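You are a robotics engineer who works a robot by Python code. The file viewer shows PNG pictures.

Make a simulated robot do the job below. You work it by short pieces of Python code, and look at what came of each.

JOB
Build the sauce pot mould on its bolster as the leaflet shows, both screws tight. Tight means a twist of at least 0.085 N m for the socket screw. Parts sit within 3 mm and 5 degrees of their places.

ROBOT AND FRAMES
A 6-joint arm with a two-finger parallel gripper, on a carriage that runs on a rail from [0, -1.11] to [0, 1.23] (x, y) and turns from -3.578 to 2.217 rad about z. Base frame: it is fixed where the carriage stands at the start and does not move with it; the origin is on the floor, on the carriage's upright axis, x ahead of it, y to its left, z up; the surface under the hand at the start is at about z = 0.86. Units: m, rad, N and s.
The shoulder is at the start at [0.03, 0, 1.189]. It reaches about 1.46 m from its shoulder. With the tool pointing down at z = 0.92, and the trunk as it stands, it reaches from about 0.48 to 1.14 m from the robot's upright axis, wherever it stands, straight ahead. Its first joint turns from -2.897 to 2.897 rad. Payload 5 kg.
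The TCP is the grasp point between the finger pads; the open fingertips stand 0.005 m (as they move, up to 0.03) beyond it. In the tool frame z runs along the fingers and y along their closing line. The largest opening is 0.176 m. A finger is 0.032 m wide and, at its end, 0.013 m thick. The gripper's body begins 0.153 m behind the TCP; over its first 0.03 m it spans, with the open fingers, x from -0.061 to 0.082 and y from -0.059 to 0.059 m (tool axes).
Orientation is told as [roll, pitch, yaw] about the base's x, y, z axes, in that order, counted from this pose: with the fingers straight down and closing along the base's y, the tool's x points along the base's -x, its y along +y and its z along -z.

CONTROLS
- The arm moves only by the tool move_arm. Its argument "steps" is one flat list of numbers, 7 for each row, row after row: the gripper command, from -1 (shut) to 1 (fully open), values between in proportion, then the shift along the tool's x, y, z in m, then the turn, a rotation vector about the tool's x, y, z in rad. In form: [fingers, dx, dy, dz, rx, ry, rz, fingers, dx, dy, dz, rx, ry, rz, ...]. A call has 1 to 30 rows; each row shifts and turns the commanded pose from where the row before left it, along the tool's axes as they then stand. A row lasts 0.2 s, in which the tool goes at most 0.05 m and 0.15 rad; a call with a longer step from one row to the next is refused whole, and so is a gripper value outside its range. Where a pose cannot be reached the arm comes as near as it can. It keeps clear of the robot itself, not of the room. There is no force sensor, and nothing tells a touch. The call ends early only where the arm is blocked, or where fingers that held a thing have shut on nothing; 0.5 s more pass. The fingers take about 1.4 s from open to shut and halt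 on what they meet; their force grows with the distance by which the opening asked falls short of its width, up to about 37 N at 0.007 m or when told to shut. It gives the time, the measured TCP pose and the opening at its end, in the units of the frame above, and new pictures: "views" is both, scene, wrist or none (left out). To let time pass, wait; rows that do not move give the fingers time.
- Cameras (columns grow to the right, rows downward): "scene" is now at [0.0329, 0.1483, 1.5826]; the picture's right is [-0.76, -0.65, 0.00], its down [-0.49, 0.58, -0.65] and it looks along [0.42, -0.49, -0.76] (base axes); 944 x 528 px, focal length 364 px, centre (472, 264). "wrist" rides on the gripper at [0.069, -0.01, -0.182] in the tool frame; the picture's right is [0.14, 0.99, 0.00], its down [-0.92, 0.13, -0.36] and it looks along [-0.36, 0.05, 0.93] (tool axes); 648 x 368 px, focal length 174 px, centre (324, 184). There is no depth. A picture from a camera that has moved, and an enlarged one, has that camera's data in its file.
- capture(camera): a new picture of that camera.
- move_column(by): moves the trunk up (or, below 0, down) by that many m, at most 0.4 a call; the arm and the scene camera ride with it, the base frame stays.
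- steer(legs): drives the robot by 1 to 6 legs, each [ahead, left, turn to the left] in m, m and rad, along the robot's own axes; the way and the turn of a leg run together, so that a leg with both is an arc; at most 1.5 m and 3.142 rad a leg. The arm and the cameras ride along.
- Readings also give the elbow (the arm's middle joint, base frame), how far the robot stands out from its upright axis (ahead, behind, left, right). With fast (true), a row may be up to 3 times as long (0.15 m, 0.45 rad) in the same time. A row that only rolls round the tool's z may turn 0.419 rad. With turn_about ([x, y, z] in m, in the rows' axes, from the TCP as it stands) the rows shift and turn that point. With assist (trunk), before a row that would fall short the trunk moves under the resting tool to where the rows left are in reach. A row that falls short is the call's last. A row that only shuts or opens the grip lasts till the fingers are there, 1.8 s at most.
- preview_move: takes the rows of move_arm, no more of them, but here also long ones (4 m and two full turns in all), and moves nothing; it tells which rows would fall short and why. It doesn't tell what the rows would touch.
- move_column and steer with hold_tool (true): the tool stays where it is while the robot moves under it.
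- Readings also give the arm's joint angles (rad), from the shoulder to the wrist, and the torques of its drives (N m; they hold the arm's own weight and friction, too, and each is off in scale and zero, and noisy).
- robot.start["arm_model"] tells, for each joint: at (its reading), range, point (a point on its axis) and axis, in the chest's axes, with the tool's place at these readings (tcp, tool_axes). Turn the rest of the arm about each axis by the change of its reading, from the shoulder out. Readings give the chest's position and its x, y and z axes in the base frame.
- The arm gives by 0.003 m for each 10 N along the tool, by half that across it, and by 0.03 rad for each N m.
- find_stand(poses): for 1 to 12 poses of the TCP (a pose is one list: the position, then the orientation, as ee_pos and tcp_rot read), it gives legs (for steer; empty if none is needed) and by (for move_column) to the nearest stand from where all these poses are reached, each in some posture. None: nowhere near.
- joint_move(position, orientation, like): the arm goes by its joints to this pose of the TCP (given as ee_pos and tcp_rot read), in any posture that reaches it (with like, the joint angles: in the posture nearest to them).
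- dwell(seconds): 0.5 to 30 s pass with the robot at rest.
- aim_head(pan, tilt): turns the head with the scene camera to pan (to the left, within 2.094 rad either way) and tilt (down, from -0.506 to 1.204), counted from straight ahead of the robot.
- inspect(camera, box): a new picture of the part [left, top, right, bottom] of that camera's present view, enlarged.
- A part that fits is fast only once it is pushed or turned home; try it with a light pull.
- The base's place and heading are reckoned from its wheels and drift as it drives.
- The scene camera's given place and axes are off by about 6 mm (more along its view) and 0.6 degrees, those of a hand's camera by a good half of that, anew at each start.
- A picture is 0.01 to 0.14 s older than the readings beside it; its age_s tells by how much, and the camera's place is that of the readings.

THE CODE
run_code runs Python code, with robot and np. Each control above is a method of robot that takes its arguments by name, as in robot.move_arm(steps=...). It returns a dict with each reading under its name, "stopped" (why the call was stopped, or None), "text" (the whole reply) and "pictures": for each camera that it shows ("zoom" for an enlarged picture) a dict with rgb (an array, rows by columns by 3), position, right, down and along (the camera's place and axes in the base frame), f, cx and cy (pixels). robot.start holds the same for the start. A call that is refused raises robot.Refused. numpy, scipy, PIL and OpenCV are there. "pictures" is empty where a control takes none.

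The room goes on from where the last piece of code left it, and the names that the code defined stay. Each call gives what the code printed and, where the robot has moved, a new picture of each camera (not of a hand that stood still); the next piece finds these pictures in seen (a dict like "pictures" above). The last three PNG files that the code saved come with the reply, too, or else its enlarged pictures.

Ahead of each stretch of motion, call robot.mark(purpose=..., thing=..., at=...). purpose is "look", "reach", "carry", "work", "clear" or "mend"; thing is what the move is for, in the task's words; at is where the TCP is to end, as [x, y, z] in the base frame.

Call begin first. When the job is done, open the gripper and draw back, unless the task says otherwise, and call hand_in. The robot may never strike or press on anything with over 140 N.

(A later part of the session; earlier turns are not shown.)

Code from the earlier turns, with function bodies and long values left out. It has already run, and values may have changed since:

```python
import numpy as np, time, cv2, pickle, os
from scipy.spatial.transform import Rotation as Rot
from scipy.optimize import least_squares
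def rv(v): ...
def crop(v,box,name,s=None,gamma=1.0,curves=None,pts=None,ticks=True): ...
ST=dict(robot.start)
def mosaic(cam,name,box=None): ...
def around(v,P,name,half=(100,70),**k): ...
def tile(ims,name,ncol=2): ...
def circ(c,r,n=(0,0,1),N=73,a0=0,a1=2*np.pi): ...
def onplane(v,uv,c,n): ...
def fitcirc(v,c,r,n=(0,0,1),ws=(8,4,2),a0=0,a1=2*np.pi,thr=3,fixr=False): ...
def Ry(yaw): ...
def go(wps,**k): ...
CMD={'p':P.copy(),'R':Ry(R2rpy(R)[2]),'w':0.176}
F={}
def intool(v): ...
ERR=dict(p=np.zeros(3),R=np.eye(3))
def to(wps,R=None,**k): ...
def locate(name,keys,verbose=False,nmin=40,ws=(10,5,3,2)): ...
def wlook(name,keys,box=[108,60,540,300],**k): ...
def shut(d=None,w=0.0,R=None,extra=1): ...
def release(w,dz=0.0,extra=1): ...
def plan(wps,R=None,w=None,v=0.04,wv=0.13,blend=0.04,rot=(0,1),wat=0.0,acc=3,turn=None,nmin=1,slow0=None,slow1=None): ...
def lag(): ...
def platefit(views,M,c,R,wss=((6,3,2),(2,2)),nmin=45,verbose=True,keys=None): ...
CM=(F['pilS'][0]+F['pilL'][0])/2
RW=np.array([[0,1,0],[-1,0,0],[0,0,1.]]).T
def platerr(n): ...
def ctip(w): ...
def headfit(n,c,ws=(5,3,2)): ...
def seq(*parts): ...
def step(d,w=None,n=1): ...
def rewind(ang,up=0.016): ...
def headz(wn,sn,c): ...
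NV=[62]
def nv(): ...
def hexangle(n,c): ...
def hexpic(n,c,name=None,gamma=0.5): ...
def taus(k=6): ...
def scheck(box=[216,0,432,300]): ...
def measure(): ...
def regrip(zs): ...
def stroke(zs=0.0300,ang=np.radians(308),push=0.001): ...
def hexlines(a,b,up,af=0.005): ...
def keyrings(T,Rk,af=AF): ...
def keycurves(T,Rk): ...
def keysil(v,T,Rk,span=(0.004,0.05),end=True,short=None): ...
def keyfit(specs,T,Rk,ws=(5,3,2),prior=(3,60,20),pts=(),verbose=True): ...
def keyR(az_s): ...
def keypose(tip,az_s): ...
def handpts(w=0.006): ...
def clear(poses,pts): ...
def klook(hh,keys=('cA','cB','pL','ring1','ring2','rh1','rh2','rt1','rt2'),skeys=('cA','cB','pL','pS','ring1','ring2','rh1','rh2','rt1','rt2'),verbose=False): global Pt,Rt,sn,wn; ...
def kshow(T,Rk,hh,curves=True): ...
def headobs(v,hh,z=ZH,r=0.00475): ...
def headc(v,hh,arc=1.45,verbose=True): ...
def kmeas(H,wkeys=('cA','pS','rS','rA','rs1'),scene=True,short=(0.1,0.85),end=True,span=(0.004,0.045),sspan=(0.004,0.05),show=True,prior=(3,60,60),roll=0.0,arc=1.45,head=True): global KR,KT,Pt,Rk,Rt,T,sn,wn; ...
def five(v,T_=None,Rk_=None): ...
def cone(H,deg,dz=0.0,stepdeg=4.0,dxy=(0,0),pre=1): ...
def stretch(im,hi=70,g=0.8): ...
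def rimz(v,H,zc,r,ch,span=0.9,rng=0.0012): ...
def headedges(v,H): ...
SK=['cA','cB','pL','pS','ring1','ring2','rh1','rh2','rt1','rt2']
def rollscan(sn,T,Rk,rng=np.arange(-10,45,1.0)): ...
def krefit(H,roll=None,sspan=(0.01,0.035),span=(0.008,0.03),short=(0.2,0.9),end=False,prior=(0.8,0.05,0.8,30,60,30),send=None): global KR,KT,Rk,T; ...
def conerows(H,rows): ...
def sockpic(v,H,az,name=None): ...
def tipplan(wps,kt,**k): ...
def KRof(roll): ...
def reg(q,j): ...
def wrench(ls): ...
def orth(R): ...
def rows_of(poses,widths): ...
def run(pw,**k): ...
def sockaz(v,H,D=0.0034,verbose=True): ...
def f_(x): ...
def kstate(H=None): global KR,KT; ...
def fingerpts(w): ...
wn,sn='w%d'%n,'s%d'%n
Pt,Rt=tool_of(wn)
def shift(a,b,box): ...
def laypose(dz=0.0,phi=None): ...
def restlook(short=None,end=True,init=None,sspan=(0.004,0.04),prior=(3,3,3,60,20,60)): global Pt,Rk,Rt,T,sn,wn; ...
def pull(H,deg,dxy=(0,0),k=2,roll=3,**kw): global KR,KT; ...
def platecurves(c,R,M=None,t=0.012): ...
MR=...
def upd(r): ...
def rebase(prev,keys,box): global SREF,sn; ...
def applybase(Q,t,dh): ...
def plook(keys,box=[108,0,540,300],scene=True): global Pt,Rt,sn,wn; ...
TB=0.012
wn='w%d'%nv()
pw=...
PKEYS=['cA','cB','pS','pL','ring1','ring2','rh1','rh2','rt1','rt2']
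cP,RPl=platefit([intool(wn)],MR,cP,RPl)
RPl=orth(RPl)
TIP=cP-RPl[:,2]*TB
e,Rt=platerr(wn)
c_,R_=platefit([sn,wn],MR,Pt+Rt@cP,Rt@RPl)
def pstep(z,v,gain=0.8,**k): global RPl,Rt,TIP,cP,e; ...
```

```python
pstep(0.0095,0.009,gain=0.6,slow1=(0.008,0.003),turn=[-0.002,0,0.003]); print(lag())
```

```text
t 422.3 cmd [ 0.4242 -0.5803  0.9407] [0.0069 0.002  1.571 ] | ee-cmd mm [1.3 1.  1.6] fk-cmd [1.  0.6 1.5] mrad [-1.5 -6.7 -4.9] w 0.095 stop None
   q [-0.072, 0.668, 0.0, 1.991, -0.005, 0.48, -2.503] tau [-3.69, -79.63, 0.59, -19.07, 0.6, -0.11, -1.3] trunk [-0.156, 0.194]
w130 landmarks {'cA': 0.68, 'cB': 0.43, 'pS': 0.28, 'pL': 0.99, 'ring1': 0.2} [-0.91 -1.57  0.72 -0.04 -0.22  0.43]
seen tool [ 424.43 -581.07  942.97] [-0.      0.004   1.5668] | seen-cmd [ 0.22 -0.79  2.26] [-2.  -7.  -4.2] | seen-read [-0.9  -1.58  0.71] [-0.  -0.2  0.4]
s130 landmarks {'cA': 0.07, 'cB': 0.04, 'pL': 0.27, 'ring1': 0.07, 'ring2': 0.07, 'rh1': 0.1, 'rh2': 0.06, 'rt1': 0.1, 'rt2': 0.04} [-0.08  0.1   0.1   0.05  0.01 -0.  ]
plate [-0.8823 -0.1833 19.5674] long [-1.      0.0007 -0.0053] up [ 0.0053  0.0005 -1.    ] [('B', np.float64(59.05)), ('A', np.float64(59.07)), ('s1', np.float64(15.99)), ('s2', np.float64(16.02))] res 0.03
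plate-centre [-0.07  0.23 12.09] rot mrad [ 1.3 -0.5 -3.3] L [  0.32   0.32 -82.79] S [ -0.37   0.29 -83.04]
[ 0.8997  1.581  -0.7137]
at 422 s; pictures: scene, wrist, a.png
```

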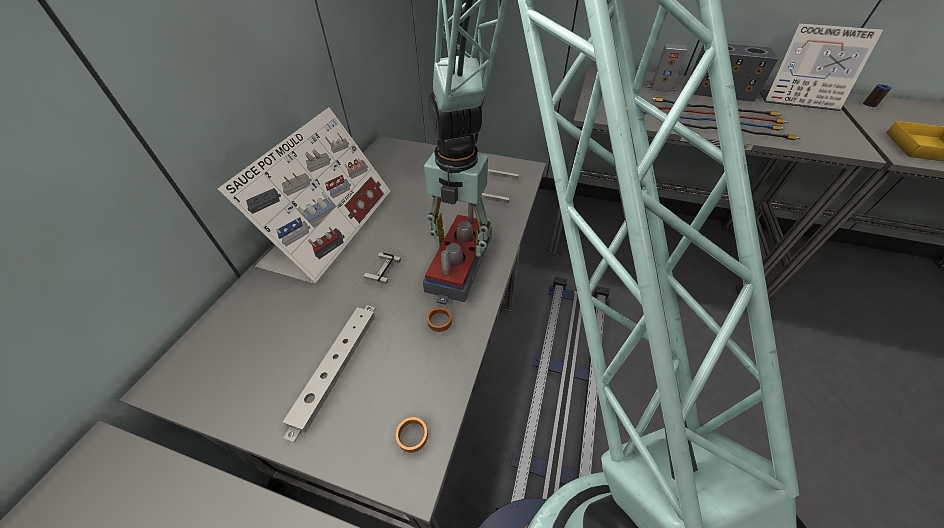

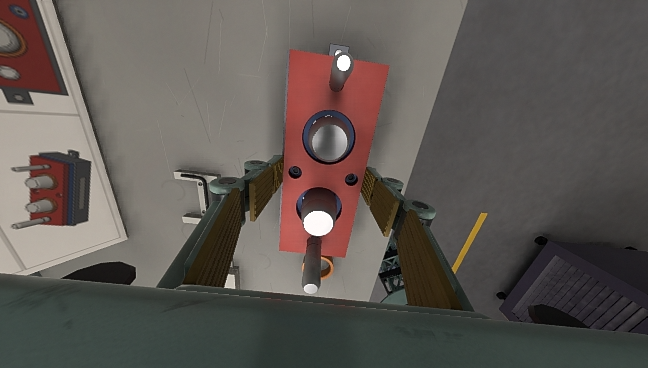

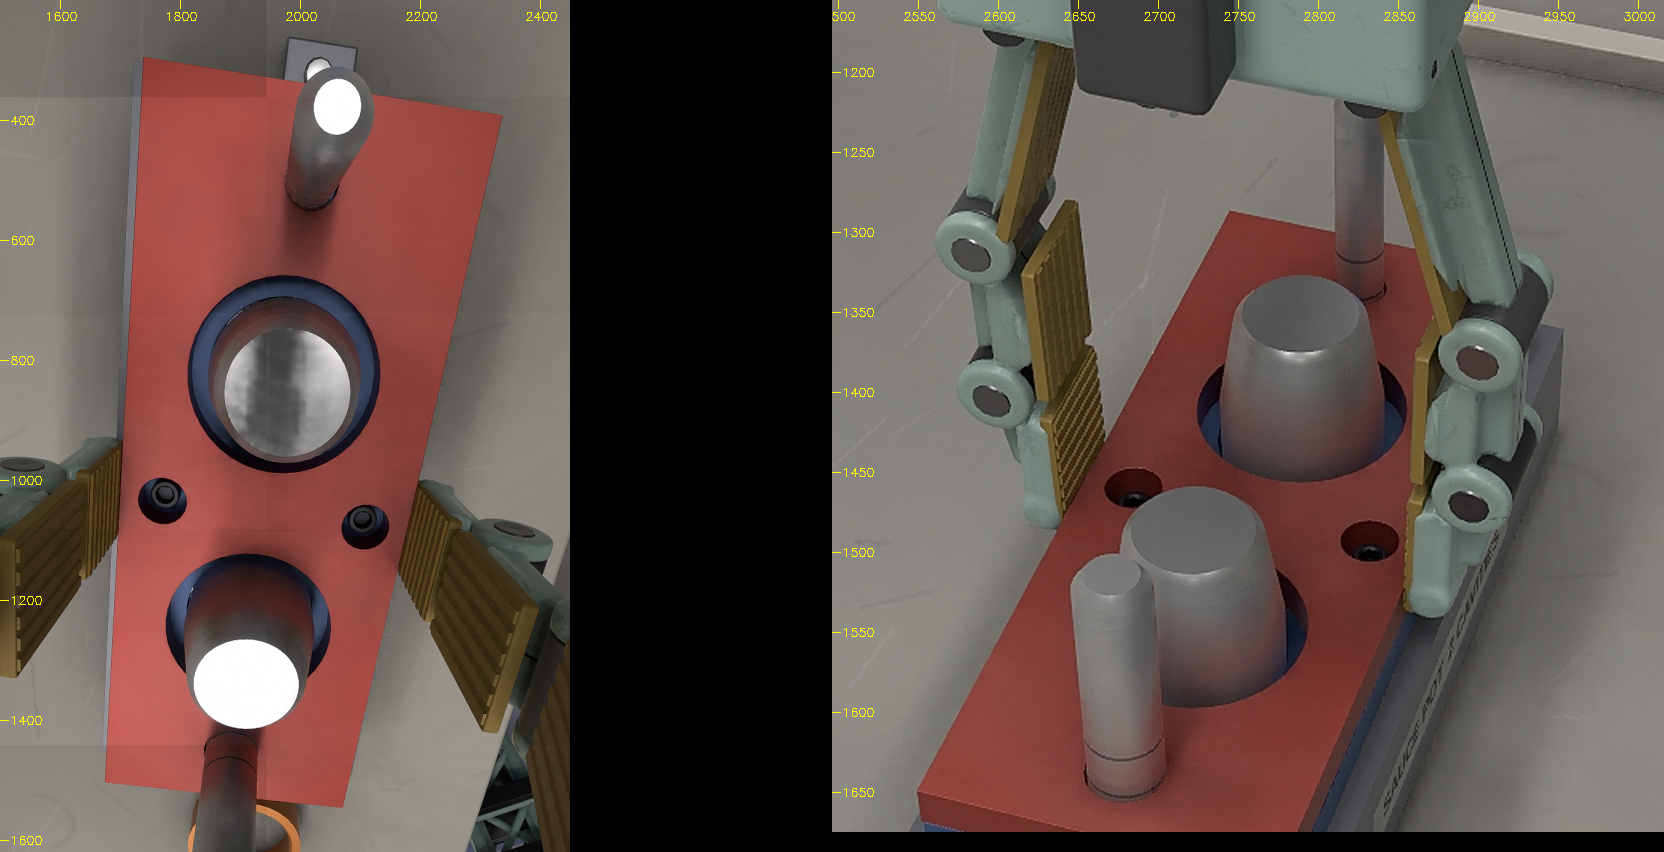

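```python
robot.mark(purpose='clear',thing='red plate',at=[0.42,-0.578,1.05])
release(0.110,dz=0.002,extra=2)
assert ST['width']>0.105
go([CMD['p']+[0,0,0.06],[0.415,-0.578,1.05]],v=0.03,w=0.072,wat=0.7,slow0=(0.008,0.008),blend=0.03)
def drive(dy):
    hd=ST['robot x, y, heading'][2]; r=upd(robot.steer(legs=[[float(dy*np.sin(hd)),float(dy*np.cos(hd)),0.0]])); print(r['stopped'],r['robot x, y, heading'],r['ee_pos'])
sp='s%d'%nv(); mosaic('scene',sp,[300,150,600,470]); locate(sp,SK)
c_,R_=platefit([sp],MR,CM+[0,0,0.024],RW,keys=['s1','s2','A','B'],nmin=30)
r1=F['ring1'][0]
robot.mark(purpose='reach',thing='orange ring',at=[float(r1[0]),float(r1[1]),0.9026])
drive(0.194)
Q_,t_,dh=rebase(sp,SK,[330,110,640,400]); applybase(Q_,t_,dh)
wn='w%d'%NV[0]; wlook(wn,PKEYS,box=[108,0,540,300]); crop(wn,[650,0,3200,1800],'a.png')
```

```text
t 423.2 cmd [ 0.4242 -0.5803  0.9427] [0.0069 0.002  1.571 ] | ee-cmd mm [ 1.2  1.2 -0.5] fk-cmd [ 1.   0.6 -0.5] mrad [-1.5 -6.7 -2.9] w 0.1095 stop None
   q [-0.072, 0.668, 0.0, 1.991, -0.005, 0.48, -2.505] tau [-4.38, -81.25, 0.97, -19.38, -0.47, -0.01, -0.98] trunk [-0.156, 0.194]
t 425.2 cmd [ 0.415 -0.578  1.05 ] [0.0069 0.002  1.571 ] | ee-cmd mm [ 0.3 -1.5 -0.7] fk-cmd [-0.6 -0.8 -0.8] mrad [ 2.3 -6.8 -3.4] w 0.0716 stop None
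   q [-0.059, 0.529, 0.0, 1.955, 0.0, 0.658, -2.522] tau [-4.02, -75.2, 0.38, -23.66, -0.74, 0.06, -0.97] trunk [-0.156, 0.194]
s131 landmarks {'cA': 0.03, 'cB': 0.12, 'pL': 0.34, 'pS': 0.18, 'ring1': 0.09, 'ring2': 0.1, 'rh1': 0.08, 'rh2': 0.08, 'rt1': 0.08, 'rt2': 0.06} [-0.09  0.09  0.07  0.01  0.03 -0.03]
plate [ 424.6509 -580.0976  923.1875] long [0.0017 1.     0.0004] up [ 0.0004 -0.0004  1.    ] [('B', np.float64(58.9)), ('A', np.float64(58.85)), ('s1', np.float64(15.76)), ('s2', np.float64(15.71))] res 0.01
None [0.0006, 0.1998, -1.015] [0.4137, -0.3861, 1.0507]
{'pL': 0.17, 'ring1': 0.16, 'ring2': 0.05, 'rh1': 0.03, 'rh2': 0.05, 'rt1': 0.07, 'rt2': 0.09}
camera moved [ -0.5055 191.1606   0.3204] turned [ 0.297  -0.4889  0.015 ] given [ -0.4 191.5   0. ]
t 426.9 cmd [ 0.4145 -0.3868  1.0503] [0.0069 0.002  1.5711] | ee-cmd mm [-0.8  0.7  0.4] fk-cmd [-1.  -1.  -0.8] mrad [ 1.6 -5.8 -3.8] w 0.0716 stop None
   q [-0.059, 0.529, 0.0, 1.955, -0.002, 0.658, -2.52] tau [-3.86, -74.65, 0.87, -23.17, -0.63, -0.04, -0.92] trunk [-0.156, 0.194]
w132 landmarks {'cB': 0.18, 'pL': 0.27, 'ring1': 0.22, 'ring2': 0.12, 'rh1': 0.13} [ 0.5  -1.48 -0.73  0.98 -0.43  0.44]
seen tool [ 414.16 -388.28 1049.44] [ 0.0004 -0.0007  1.5679] | seen-cmd [-0.34 -1.44 -0.88] [ 2.7 -6.5 -3.1] | seen-read [ 0.55 -1.31 -0.67] [ 1.  -0.4  0.4]
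at 427 s; pictures: scene, wrist, a.png
```

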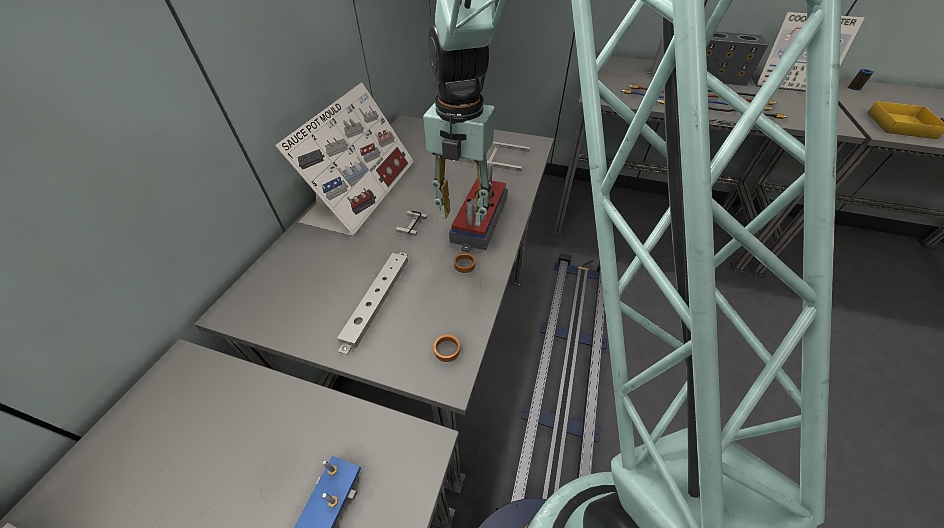

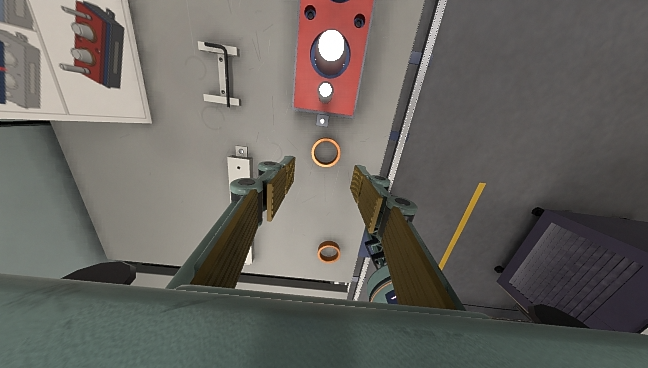

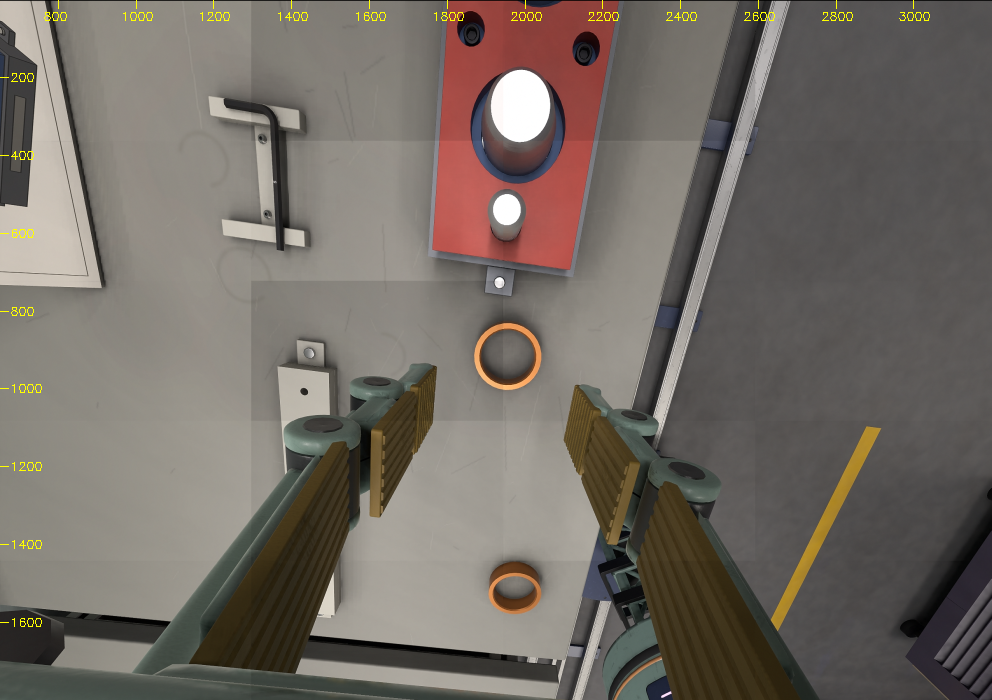

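```python
RU=Ry(np.pi/2); OV=0.0054; RO=0.02895
def ringgrasp(c): return np.array([c[0],c[1],c[2]+ctip(0.057)-OV])
ERR['R']=orth(rv(np.array([0.0005,-0.0065,-0.003]))); ERR['p']=np.array([0.0,-0.0012,-0.0004])
to([ringgrasp(r1)+[0,0,0.05],ringgrasp(r1)],R=RU,v=0.03,slow1=(0.008,0.007),blend=0.02)
def ringfit(v,c,nrm=(0,0,1)):
    """outer edge of the ring's top face, away from the fingers"""
    ee=[]
    for a0 in (0,np.pi):
        ee.append(fitcirc(v,c,RO,n=nrm,a0=a0-1.1,a1=a0+1.1,ws=(6,3,2),fixr=True)[4])
    ee=np.vstack(ee); f=lambda x:(np.linalg.norm(onplane(v,ee,c+x*1e-3,nrm)-(c+x*1e-3),axis=1)-RO)*5e3
    s=least_squares(f,np.zeros(3),loss='soft_l1',f_scale=0.4); print('ring in tool',np.round(c*1e3+s.x,2),'med px',round(float(np.median(abs(s.fun))),2),len(ee)); return c+s.x*1e-3
plook(PKEYS,box=[108,0,540,300]); cG=Rt.T@(r1-Pt); print('by landmarks',cG*1e3,'wanted z',(ctip(0.057)-OV)*1e3); cG2=ringfit(intool(wn),cG)
tile([around(wn,r1,None,half=(300,250),s=1.5),around(sn,r1,None,half=(150,125),s=3,gamma=0.8)],'a.png')
```

```text
t 429.9 cmd [ 0.4098 -0.3831  0.9029] [0.0065 0.0005 1.5738] | ee-cmd mm [ 0.2 -2.1 -0.2] fk-cmd [ 1.  -0.9 -0.4] mrad [ 1.2 -7.  -6. ] w 0.0716 stop None
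   q [-0.058, 0.714, 0.0, 2.025, 0.002, 0.403, -2.525] tau [-4.64, -82.62, 0.7, -17.72, -0.48, 0.14, -0.91] trunk [-0.156, 0.194]
w133 landmarks {'pL': 0.08, 'ring1': 0.54, 'rh1': 0.15, 'rh2': 0.08, 'rt1': 0.12} [-0.24  0.33 -0.36  0.68  0.8  -0.  ]
seen tool [ 410.01 -384.15  902.31] [ 0.0005 -0.0018  1.5676] | seen-cmd [ 0.25 -1.07 -0.64] [ 2.3 -6.  -6.2] | seen-read [-0.39  0.45 -0.31] [ 0.7  0.8 -0. ]
s133 landmarks {'ring1': 0.09, 'ring2': 0.06, 'rh1': 0.05, 'rh2': 0.04, 'rt1': 0.05, 'rt2': 0.06} [-0.03 -0.11 -0.02 -0.03  0.02 -0.04]
by landmarks [ 0.1743  0.242  24.9263] wanted z 25.166026335815992
ring in tool [ 0.24  0.33 24.93] med px 0.17 146
at 430 s; pictures: scene, wrist, a.png
```

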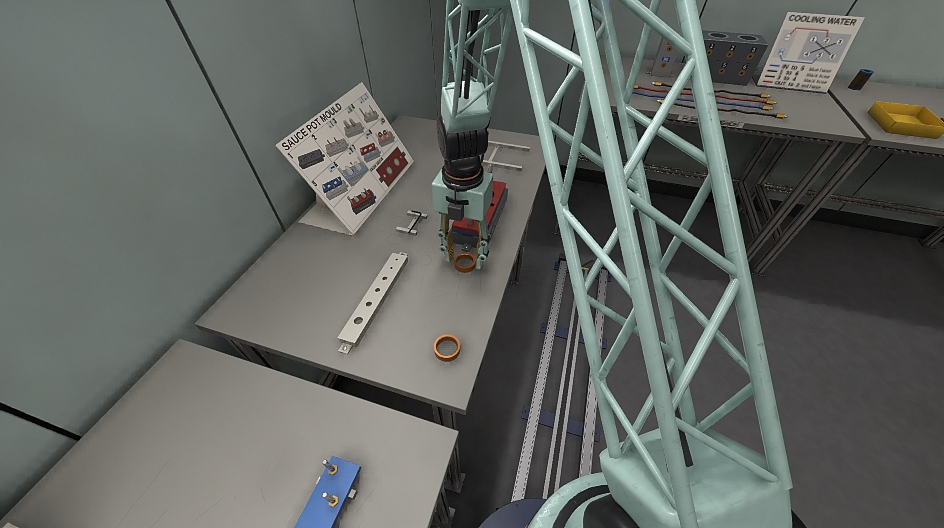

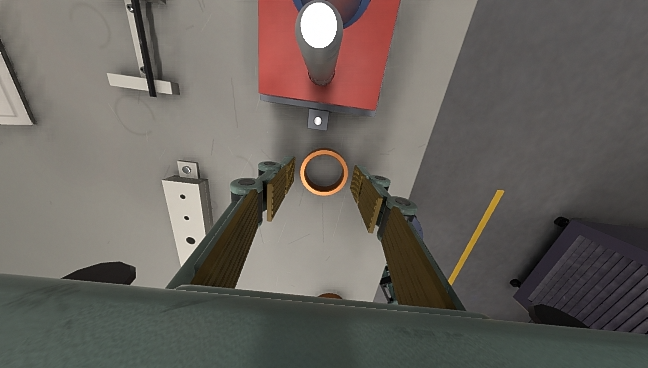

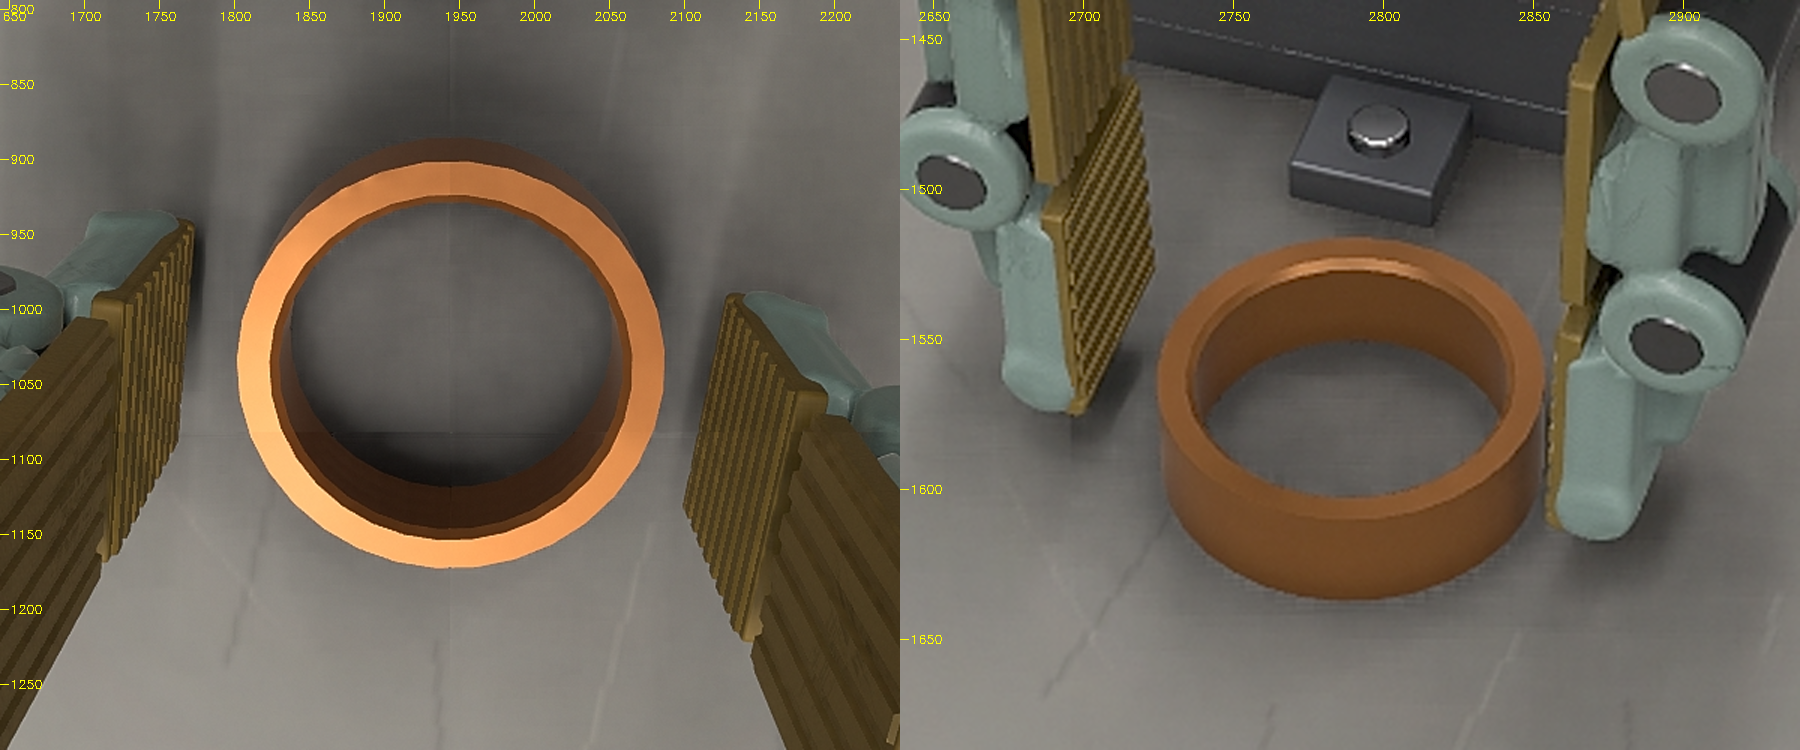

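```python
shut(extra=2)
assert 0.054<ST['width']<0.060
cAxy=np.array([CM[0],CM[1]-0.044+0.0002]); cBxy=np.array([CM[0],CM[1]+0.044+0.0002]); print(F['cA'][0],F['cB'][0])
robot.mark(purpose='carry',thing='orange ring',at=[float(cAxy[0]),float(cAxy[1]),0.9543])
go([CMD['p']+[0,0,0.02]],v=0.007,slow0=(0.004,0.004),acc=2)
PKEYS=[k for k in PKEYS if k!='ring1']; SK=[k for k in SK if k!='ring1']
plook(PKEYS); cG=ringfit(intool(wn),cG2)
def ringcv(c,n): return [circ(c,RO,n=n),circ(c-np.array(n)*0.018,RO,n=n)]
def rshow():
    c=Pt+Rt@cG
    tile([around(wn,c,None,half=(300,250),s=1.4),around(sn,c,None,half=(120,100),s=3.5,gamma=0.8,curves=ringcv(c,-Rt[:,2]))],'a.png')
rshow()
```

```text
t 431.1 cmd [ 0.4098 -0.3831  0.9029] [0.0065 0.0005 1.5738] | ee-cmd mm [ 0.4 -2.2 -0.2] fk-cmd [ 1.1 -0.9 -0.4] mrad [ 1.5 -7.3 -4.9] w 0.0572 stop None
   q [-0.058, 0.714, 0.0, 2.025, 0.003, 0.403, -2.527] tau [-4.44, -83.02, 0.73, -18.12, -0.44, -0.04, -1.03] trunk [-0.156, 0.194]
[ 0.4245 -0.6246  0.9584] [ 0.4244 -0.5366  0.9584]
t 432.4 cmd [ 0.4098 -0.3831  0.9229] [0.0065 0.0005 1.5738] | ee-cmd mm [ 1.4 -1.3 -0. ] fk-cmd [ 0.5 -2.5 -1.2] mrad [ 1.3 -7.  -5.9] w 0.0572 stop None
   q [-0.056, 0.688, 0.0, 2.019, 0.002, 0.435, -2.527] tau [-5.28, -81.58, 0.64, -18.86, -0.61, -0.02, -0.82] trunk [-0.156, 0.194]
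w134 landmarks {'pL': 0.01, 'rh1': 0.08, 'rh2': 0.06, 'rt1': 0.08} [-0.29 -0.43  0.12  0.1   0.5   0.59]
seen tool [ 410.32 -385.42  922.45] [-0.0001 -0.0006  1.5682] | seen-cmd [ 0.56 -2.34 -0.49] [ 1.1 -6.6 -5.6] | seen-read [-0.42 -0.41  0.13] [0.1 0.5 0.6]
s134 landmarks {'ring2': 0.04, 'rh1': 0.03, 'rh2': 0.05, 'rt1': 0.04, 'rt2': 0.04} [ 0.02 -0.05  0.02 -0.04 -0.01  0.04]
ring in tool [ 0.11 -0.19 25.02] med px 0.18 146
at 432 s; pictures: scene, wrist, a.png
```

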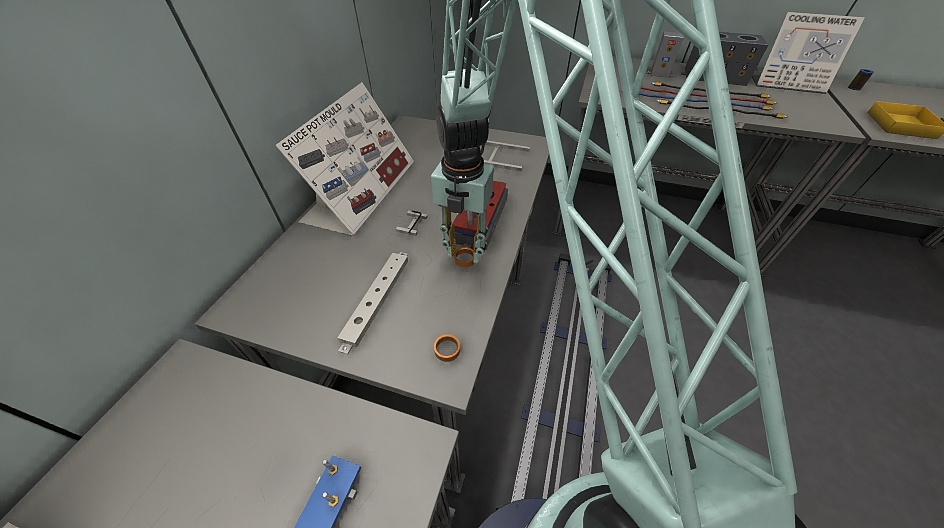

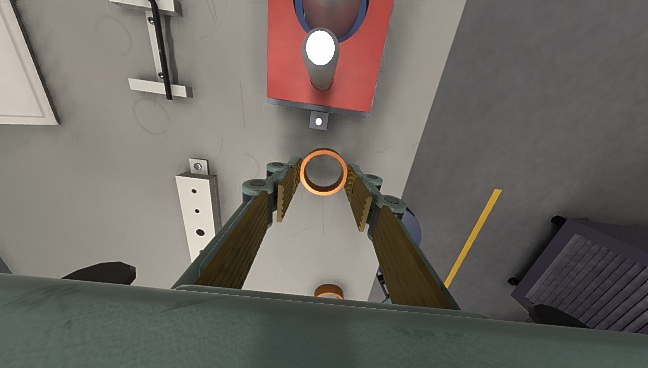

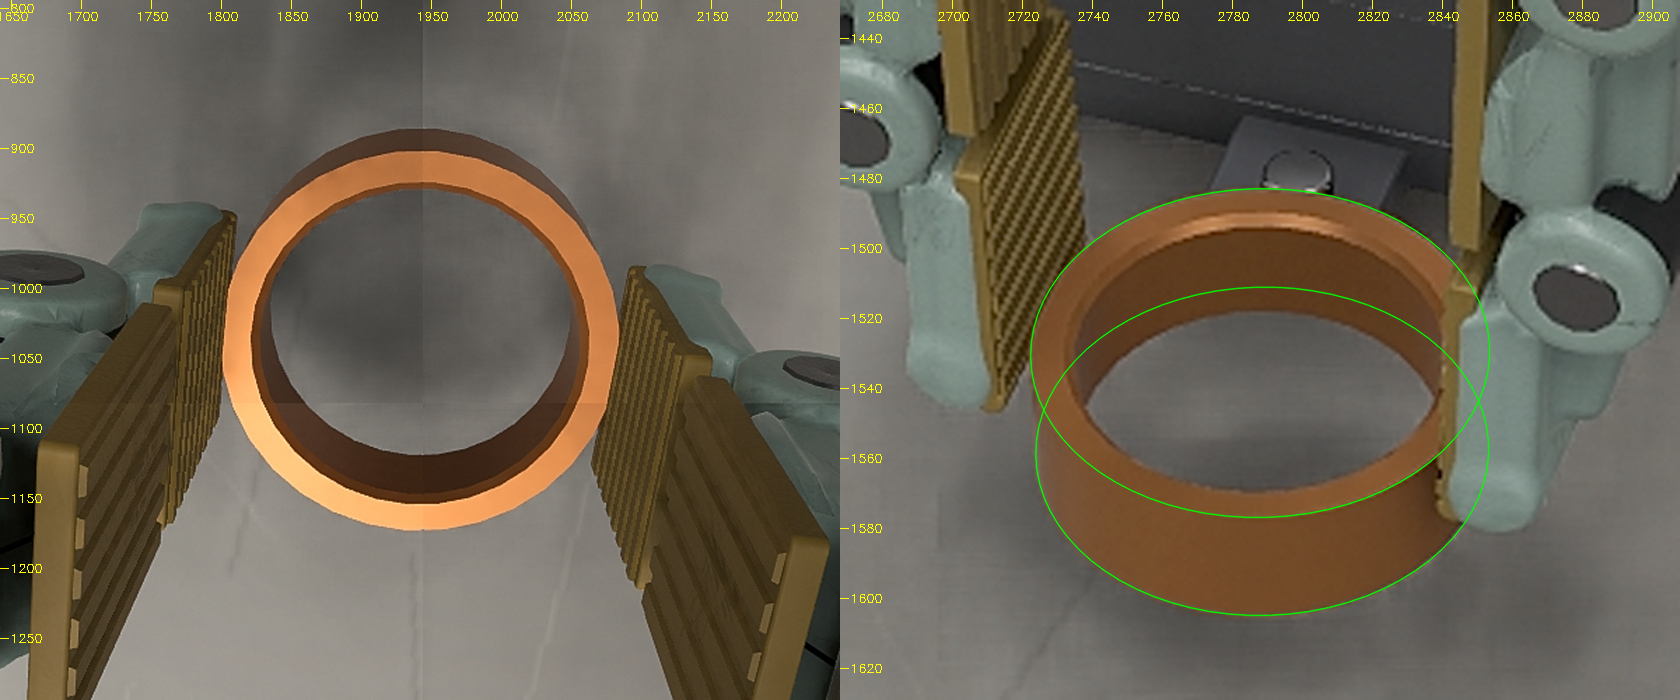

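```python
cAxy=np.array([0.42455,-0.6244]); cBxy=np.array([0.42455,-0.5364])
RB=cG+[0,0,0.018]
def ringpose(xy,zb): return np.r_[xy,zb]-RU@RB
ERR['p']=np.array([0.0002,-0.0012,-0.0005]); ERR['R']=orth(rv(np.array([0.001,-0.006,-0.003])))
Ph=ringpose(cAxy,0.947)
pw=plan(np.array([[0.412,-0.39,1.063],np.r_[Ph[:2],1.063],Ph])-ERR['p'],R=orth(ERR['R'].T@RU),v=0.028,slow1=(0.022,0.008),blend=[0.05,0.045])
rp=circ(RB,RO,N=25); ch,cr=clear(pw[0],handpts(0.058)).min(0),clear(pw[0],rp).min(0); print(len(pw[0]),np.round(ch,3),np.round(cr,3)); assert min(ch[:3].min(),cr[:3].min())>0.012
run(pw)
F['s1']=[c_+R_@np.array([0,0.034,0]),0.00788]; F['s2']=[c_+R_@np.array([0,-0.034,0]),0.00788]
def rmeas(xy):
    global cG,RB,e
    plook(PKEYS+['s1','s2']); cG=ringfit(intool(wn),cG); RB=cG+[0,0,0.018]
    e=(Pt+Rt@RB-np.r_[xy,0.9113])*1e3; print('ring bottom - seat',np.round(e,2),'tilt mrad',np.round(Rt[:2,2]*1e3,1)); rshow()
rmeas(cAxy)
```

```text
20 [0.041 0.031 0.05  0.004 0.284 0.041] [0.026 0.019 0.038 0.008 0.289 0.026]
t 436.7 cmd [ 0.4242 -0.6231  0.9905] [0.006  0.001  1.5738] | ee-cmd mm [ 0.9 -0.5 -3. ] fk-cmd [-0.9 -2.3 -1.8] mrad [ 1.3 -5.9 -6.1] w 0.0572 stop None
   q [0.086, 0.834, 0.0, 1.442, 0.0, 0.866, -2.667] tau [-4.34, -103.49, 0.7, -28.03, -0.65, 0.11, -0.94] trunk [-0.156, 0.194]
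w135 landmarks {'cA': 0.49, 'cB': 0.47, 'pS': 0.36, 'pL': 0.45, 's1': 0.22, 's2': 0.19} [-0.06 -0.83  0.29  0.17 -0.11  0.86]
seen tool [ 424.09 -625.3   988.42] [-0.0003 -0.001   1.5683] | seen-cmd [-0.08 -2.21 -2.1 ] [ 2.  -6.3 -5.5] | seen-read [-0.1 -0.8  0.3] [ 0.2 -0.1  0.9]
s135 landmarks {'cA': 0.08, 'cB': 0.06, 'pL': 0.33, 'pS': 0.11, 'ring2': 0.09, 'rh1': 0.02, 'rh2': 0.08, 'rt1': 0.08, 'rt2': 0.03} [-0.02  0.05  0.08 -0.02 -0.03 -0.  ]
ring in tool [ 0.13 -0.18 25.02] med px 0.16 146
ring bottom - seat [-0.26 -0.99 34.1 ] tilt mrad [0.3 1. ]
at 437 s; pictures: scene, wrist, a.png
```

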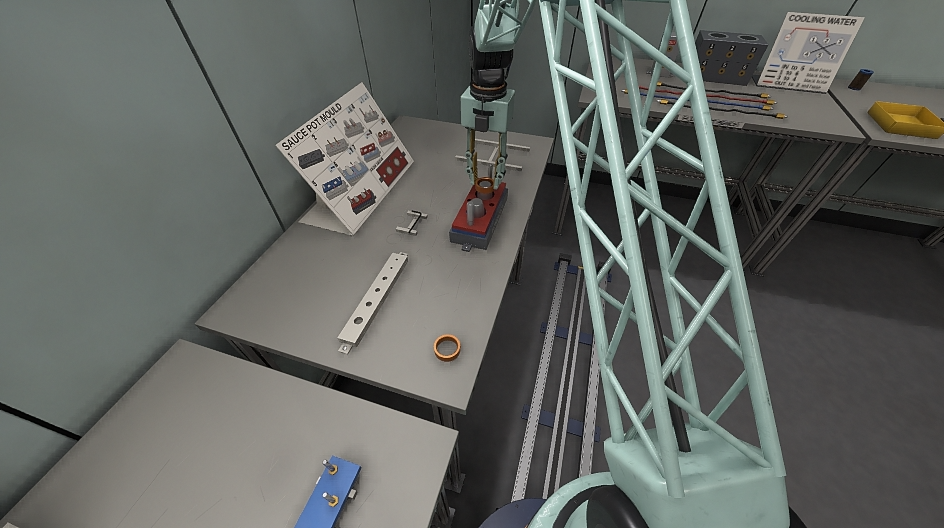

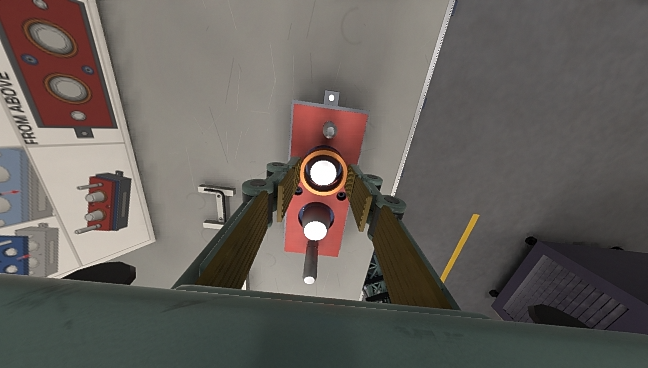

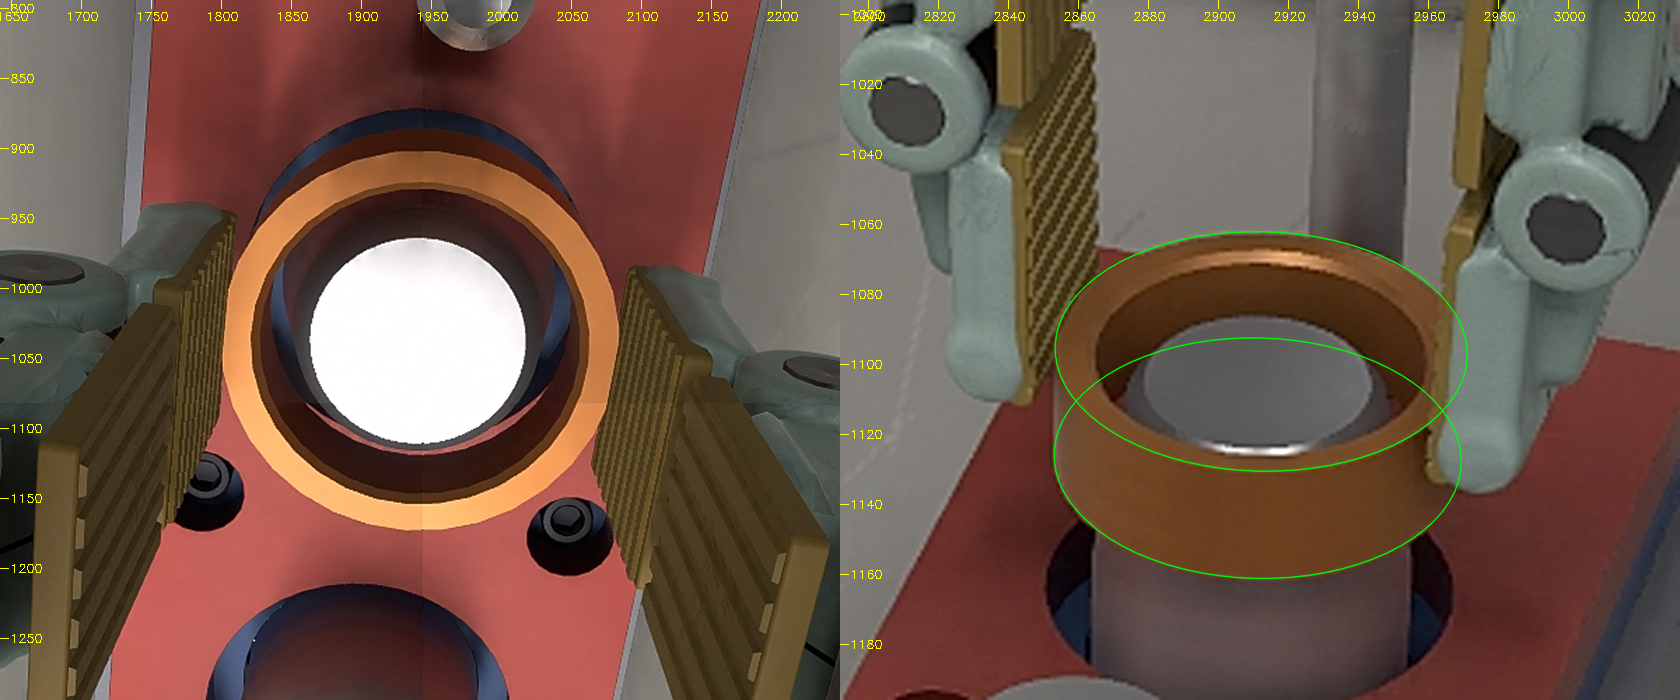

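```python
def rstep(xy,z,v,gain=0.85,**k):
    p=CMD['p']-np.r_[e[:2],0]*1e-3*gain; dz=z-e[2]*1e-3
    go([p+[0,0,max(-0.003,dz*0.1)],p+[0,0,dz]],v=v,acc=2,blend=0.001,**k); rmeas(xy)
rstep(cAxy,0.0138,0.006)
```

```text
t 438.3 cmd [ 0.4244 -0.6223  0.9702] [0.006  0.001  1.5738] | ee-cmd mm [-0.2 -1.8 -1.6] fk-cmd [-0.6 -3.  -1.2] mrad [ 2.9 -6.7 -5.5] w 0.0572 stop None
   q [0.086, 0.853, 0.0, 1.449, 0.002, 0.841, -2.669] tau [-3.65, -103.26, 0.58, -27.11, -0.77, 0.09, -0.87] trunk [-0.156, 0.194]
w136 landmarks {'cA': 0.53, 'cB': 0.57, 'pS': 0.31, 'pL': 0.42, 's1': 0.16, 's2': 0.21} [ 0.32 -0.47  0.11 -0.23  0.07 -0.01]
seen tool [ 424.28 -625.17  968.89] [-0.0005 -0.0014  1.5685] | seen-cmd [-0.1  -2.92 -1.34] [ 2.4 -6.5 -5.3] | seen-read [ 0.31 -0.51  0.1 ] [-0.2  0.1 -0. ]
s136 landmarks {'cA': 0.04, 'cB': 0.06, 'pL': 0.34, 'pS': 0.13, 'ring2': 0.09, 'rh1': 0.03, 'rh2': 0.07, 'rt1': 0.07, 'rt2': 0.04} [-0.05 -0.02  0.07 -0.04 -0.01 -0.02]
ring in tool [ 0.13 -0.19 25.01] med px 0.17 146
ring bottom - seat [-0.06 -0.84 14.57] tilt mrad [0.5 1.4]
at 438 s; pictures: scene, wrist, a.png
```

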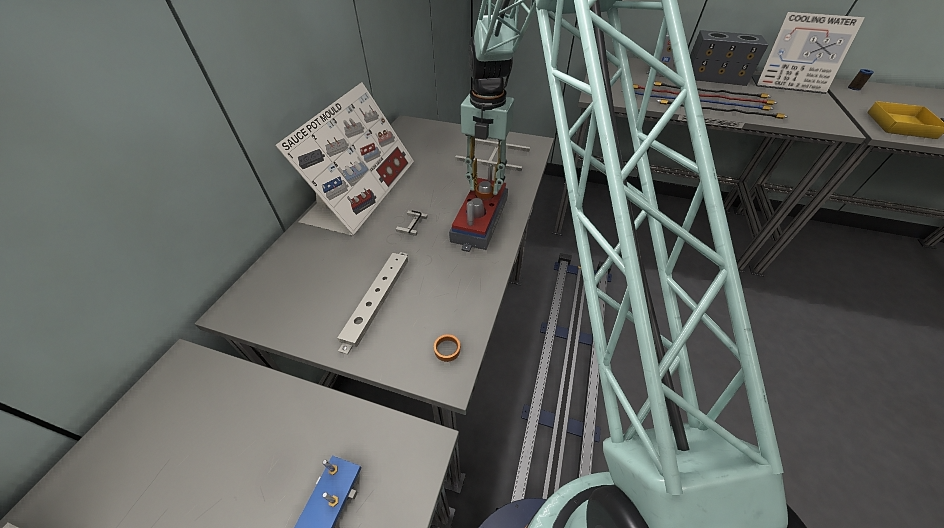

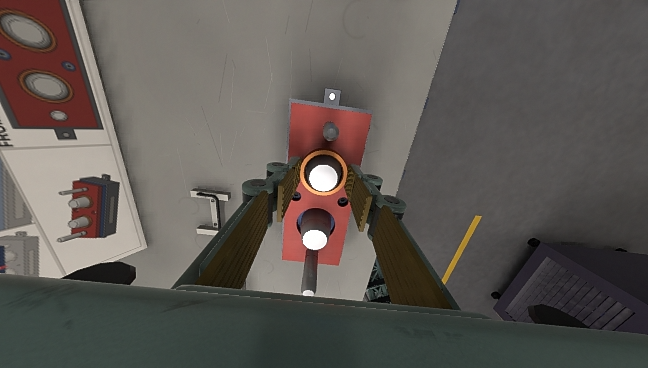

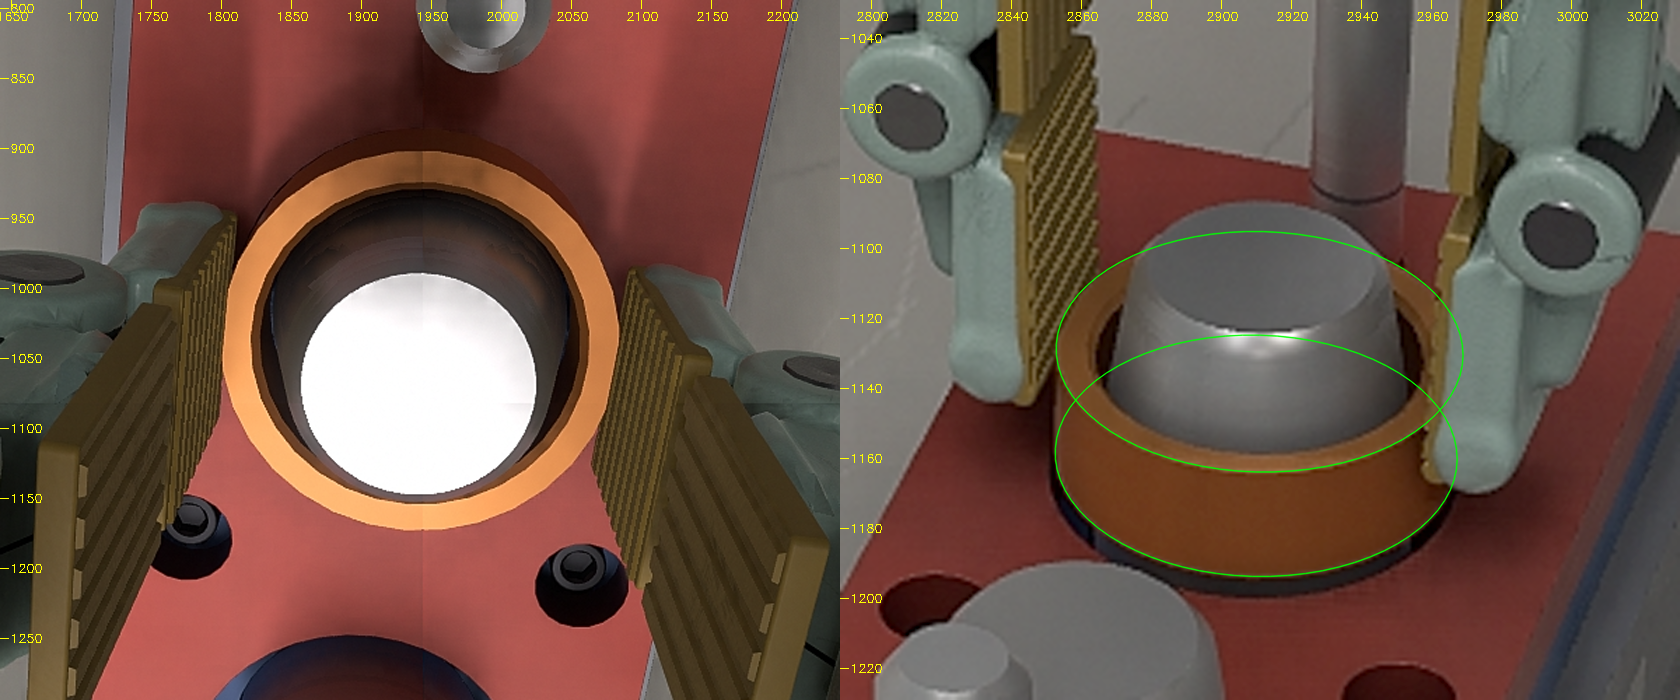

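```python
import inspect as _i
print(CMD, ERR)
rmeas(cAxy)
```

```text
{'p': array([ 0.4244, -0.6223,  0.9702]), 'R': array([[ 0.003, -1.   , -0.006],
       [-1.   , -0.003, -0.001],
       [ 0.001,  0.006, -1.   ]]), 'w': 0.0} {'p': array([-0.0001, -0.0029, -0.0013]), 'R': array([[ 1.    ,  0.0053, -0.0065],
       [-0.0053,  1.    , -0.0024],
       [ 0.0065,  0.0024,  1.    ]])}
w137 landmarks {'cA': 0.53, 'cB': 0.57, 'pS': 0.31, 'pL': 0.42, 's1': 0.16, 's2': 0.2} [ 0.33 -0.47  0.1  -0.21  0.09 -0.02]
seen tool [ 424.28 -625.17  968.88] [-0.0004 -0.0014  1.5685] | seen-cmd [-0.11 -2.91 -1.35] [ 2.4 -6.4 -5.3] | seen-read [ 0.31 -0.5   0.09] [-0.2  0.1 -0. ]
s137 landmarks {'cA': 0.04, 'cB': 0.06, 'pL': 0.33, 'pS': 0.14, 'ring2': 0.09, 'rh1': 0.03, 'rh2': 0.08, 'rt1': 0.07, 'rt2': 0.04} [-0.05 -0.02  0.08 -0.05 -0.01 -0.02]
ring in tool [ 0.13 -0.19 25.02] med px 0.17 146
ring bottom - seat [-0.06 -0.83 14.56] tilt mrad [0.4 1.4]
at 438 s; pictures: a.png
```

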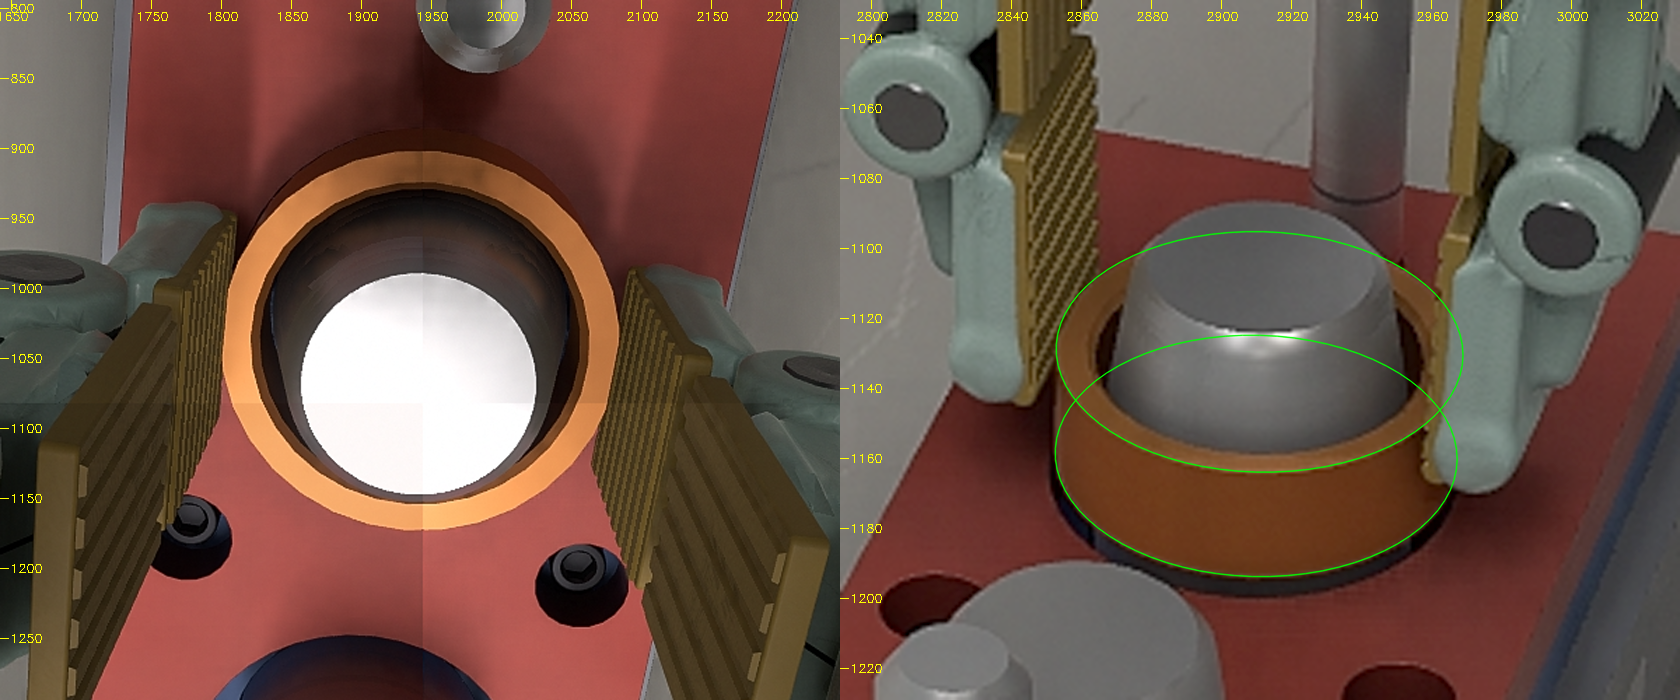

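```python
robot.mark(purpose="carry",thing="first stripper ring",at=[0.4244,-0.6235,0.954])
rstep(cAxy,0.008,0.003,gain=0.9)
print(ST.get('joint_torques', None))
```

```text
t 439.5 cmd [ 0.4244 -0.6215  0.9637] [0.006  0.001  1.5738] | ee-cmd mm [-0.5 -1.7 -1.6] fk-cmd [-1.9 -2.4 -1.8] mrad [-3.1 -8.2 -6.1] w 0.0572 stop None
   q [0.086, 0.855, 0.0, 1.463, 0.0, 0.819, -2.667] tau [-4.3, -101.93, 0.56, -25.73, -0.63, 0.97, -0.92] trunk [-0.156, 0.194]
w138 landmarks {'cA': 0.36, 'cB': 0.17, 'pS': 0.16, 's1': 0.24, 's2': 0.31} [ 0.86 -0.32  0.59 -0.2   0.06  0.54]
seen tool [ 424.01 -623.91  962.57] [-0.0026  0.004   1.5683] | seen-cmd [-0.43 -2.41 -1.09] [-3.  -8.6 -5.5] | seen-read [ 0.81 -0.37  0.57] [-0.2  0.1  0.5]
s138 landmarks {'cA': 0.05, 'cB': 0.07, 'pL': 0.32, 'pS': 0.12, 'ring2': 0.13, 'rh1': 0.03, 'rh2': 0.09, 'rt1': 0.05, 'rt2': 0.03} [-0.   -0.09 -0.01  0.01 -0.03 -0.05]
ring in tool [ 0.09 -0.18 25.17] med px 0.19 146
ring bottom - seat [-0.24  0.22  8.1 ] tilt mrad [ 2.6 -4. ]
None
at 439 s; pictures: scene, wrist, a.png
```

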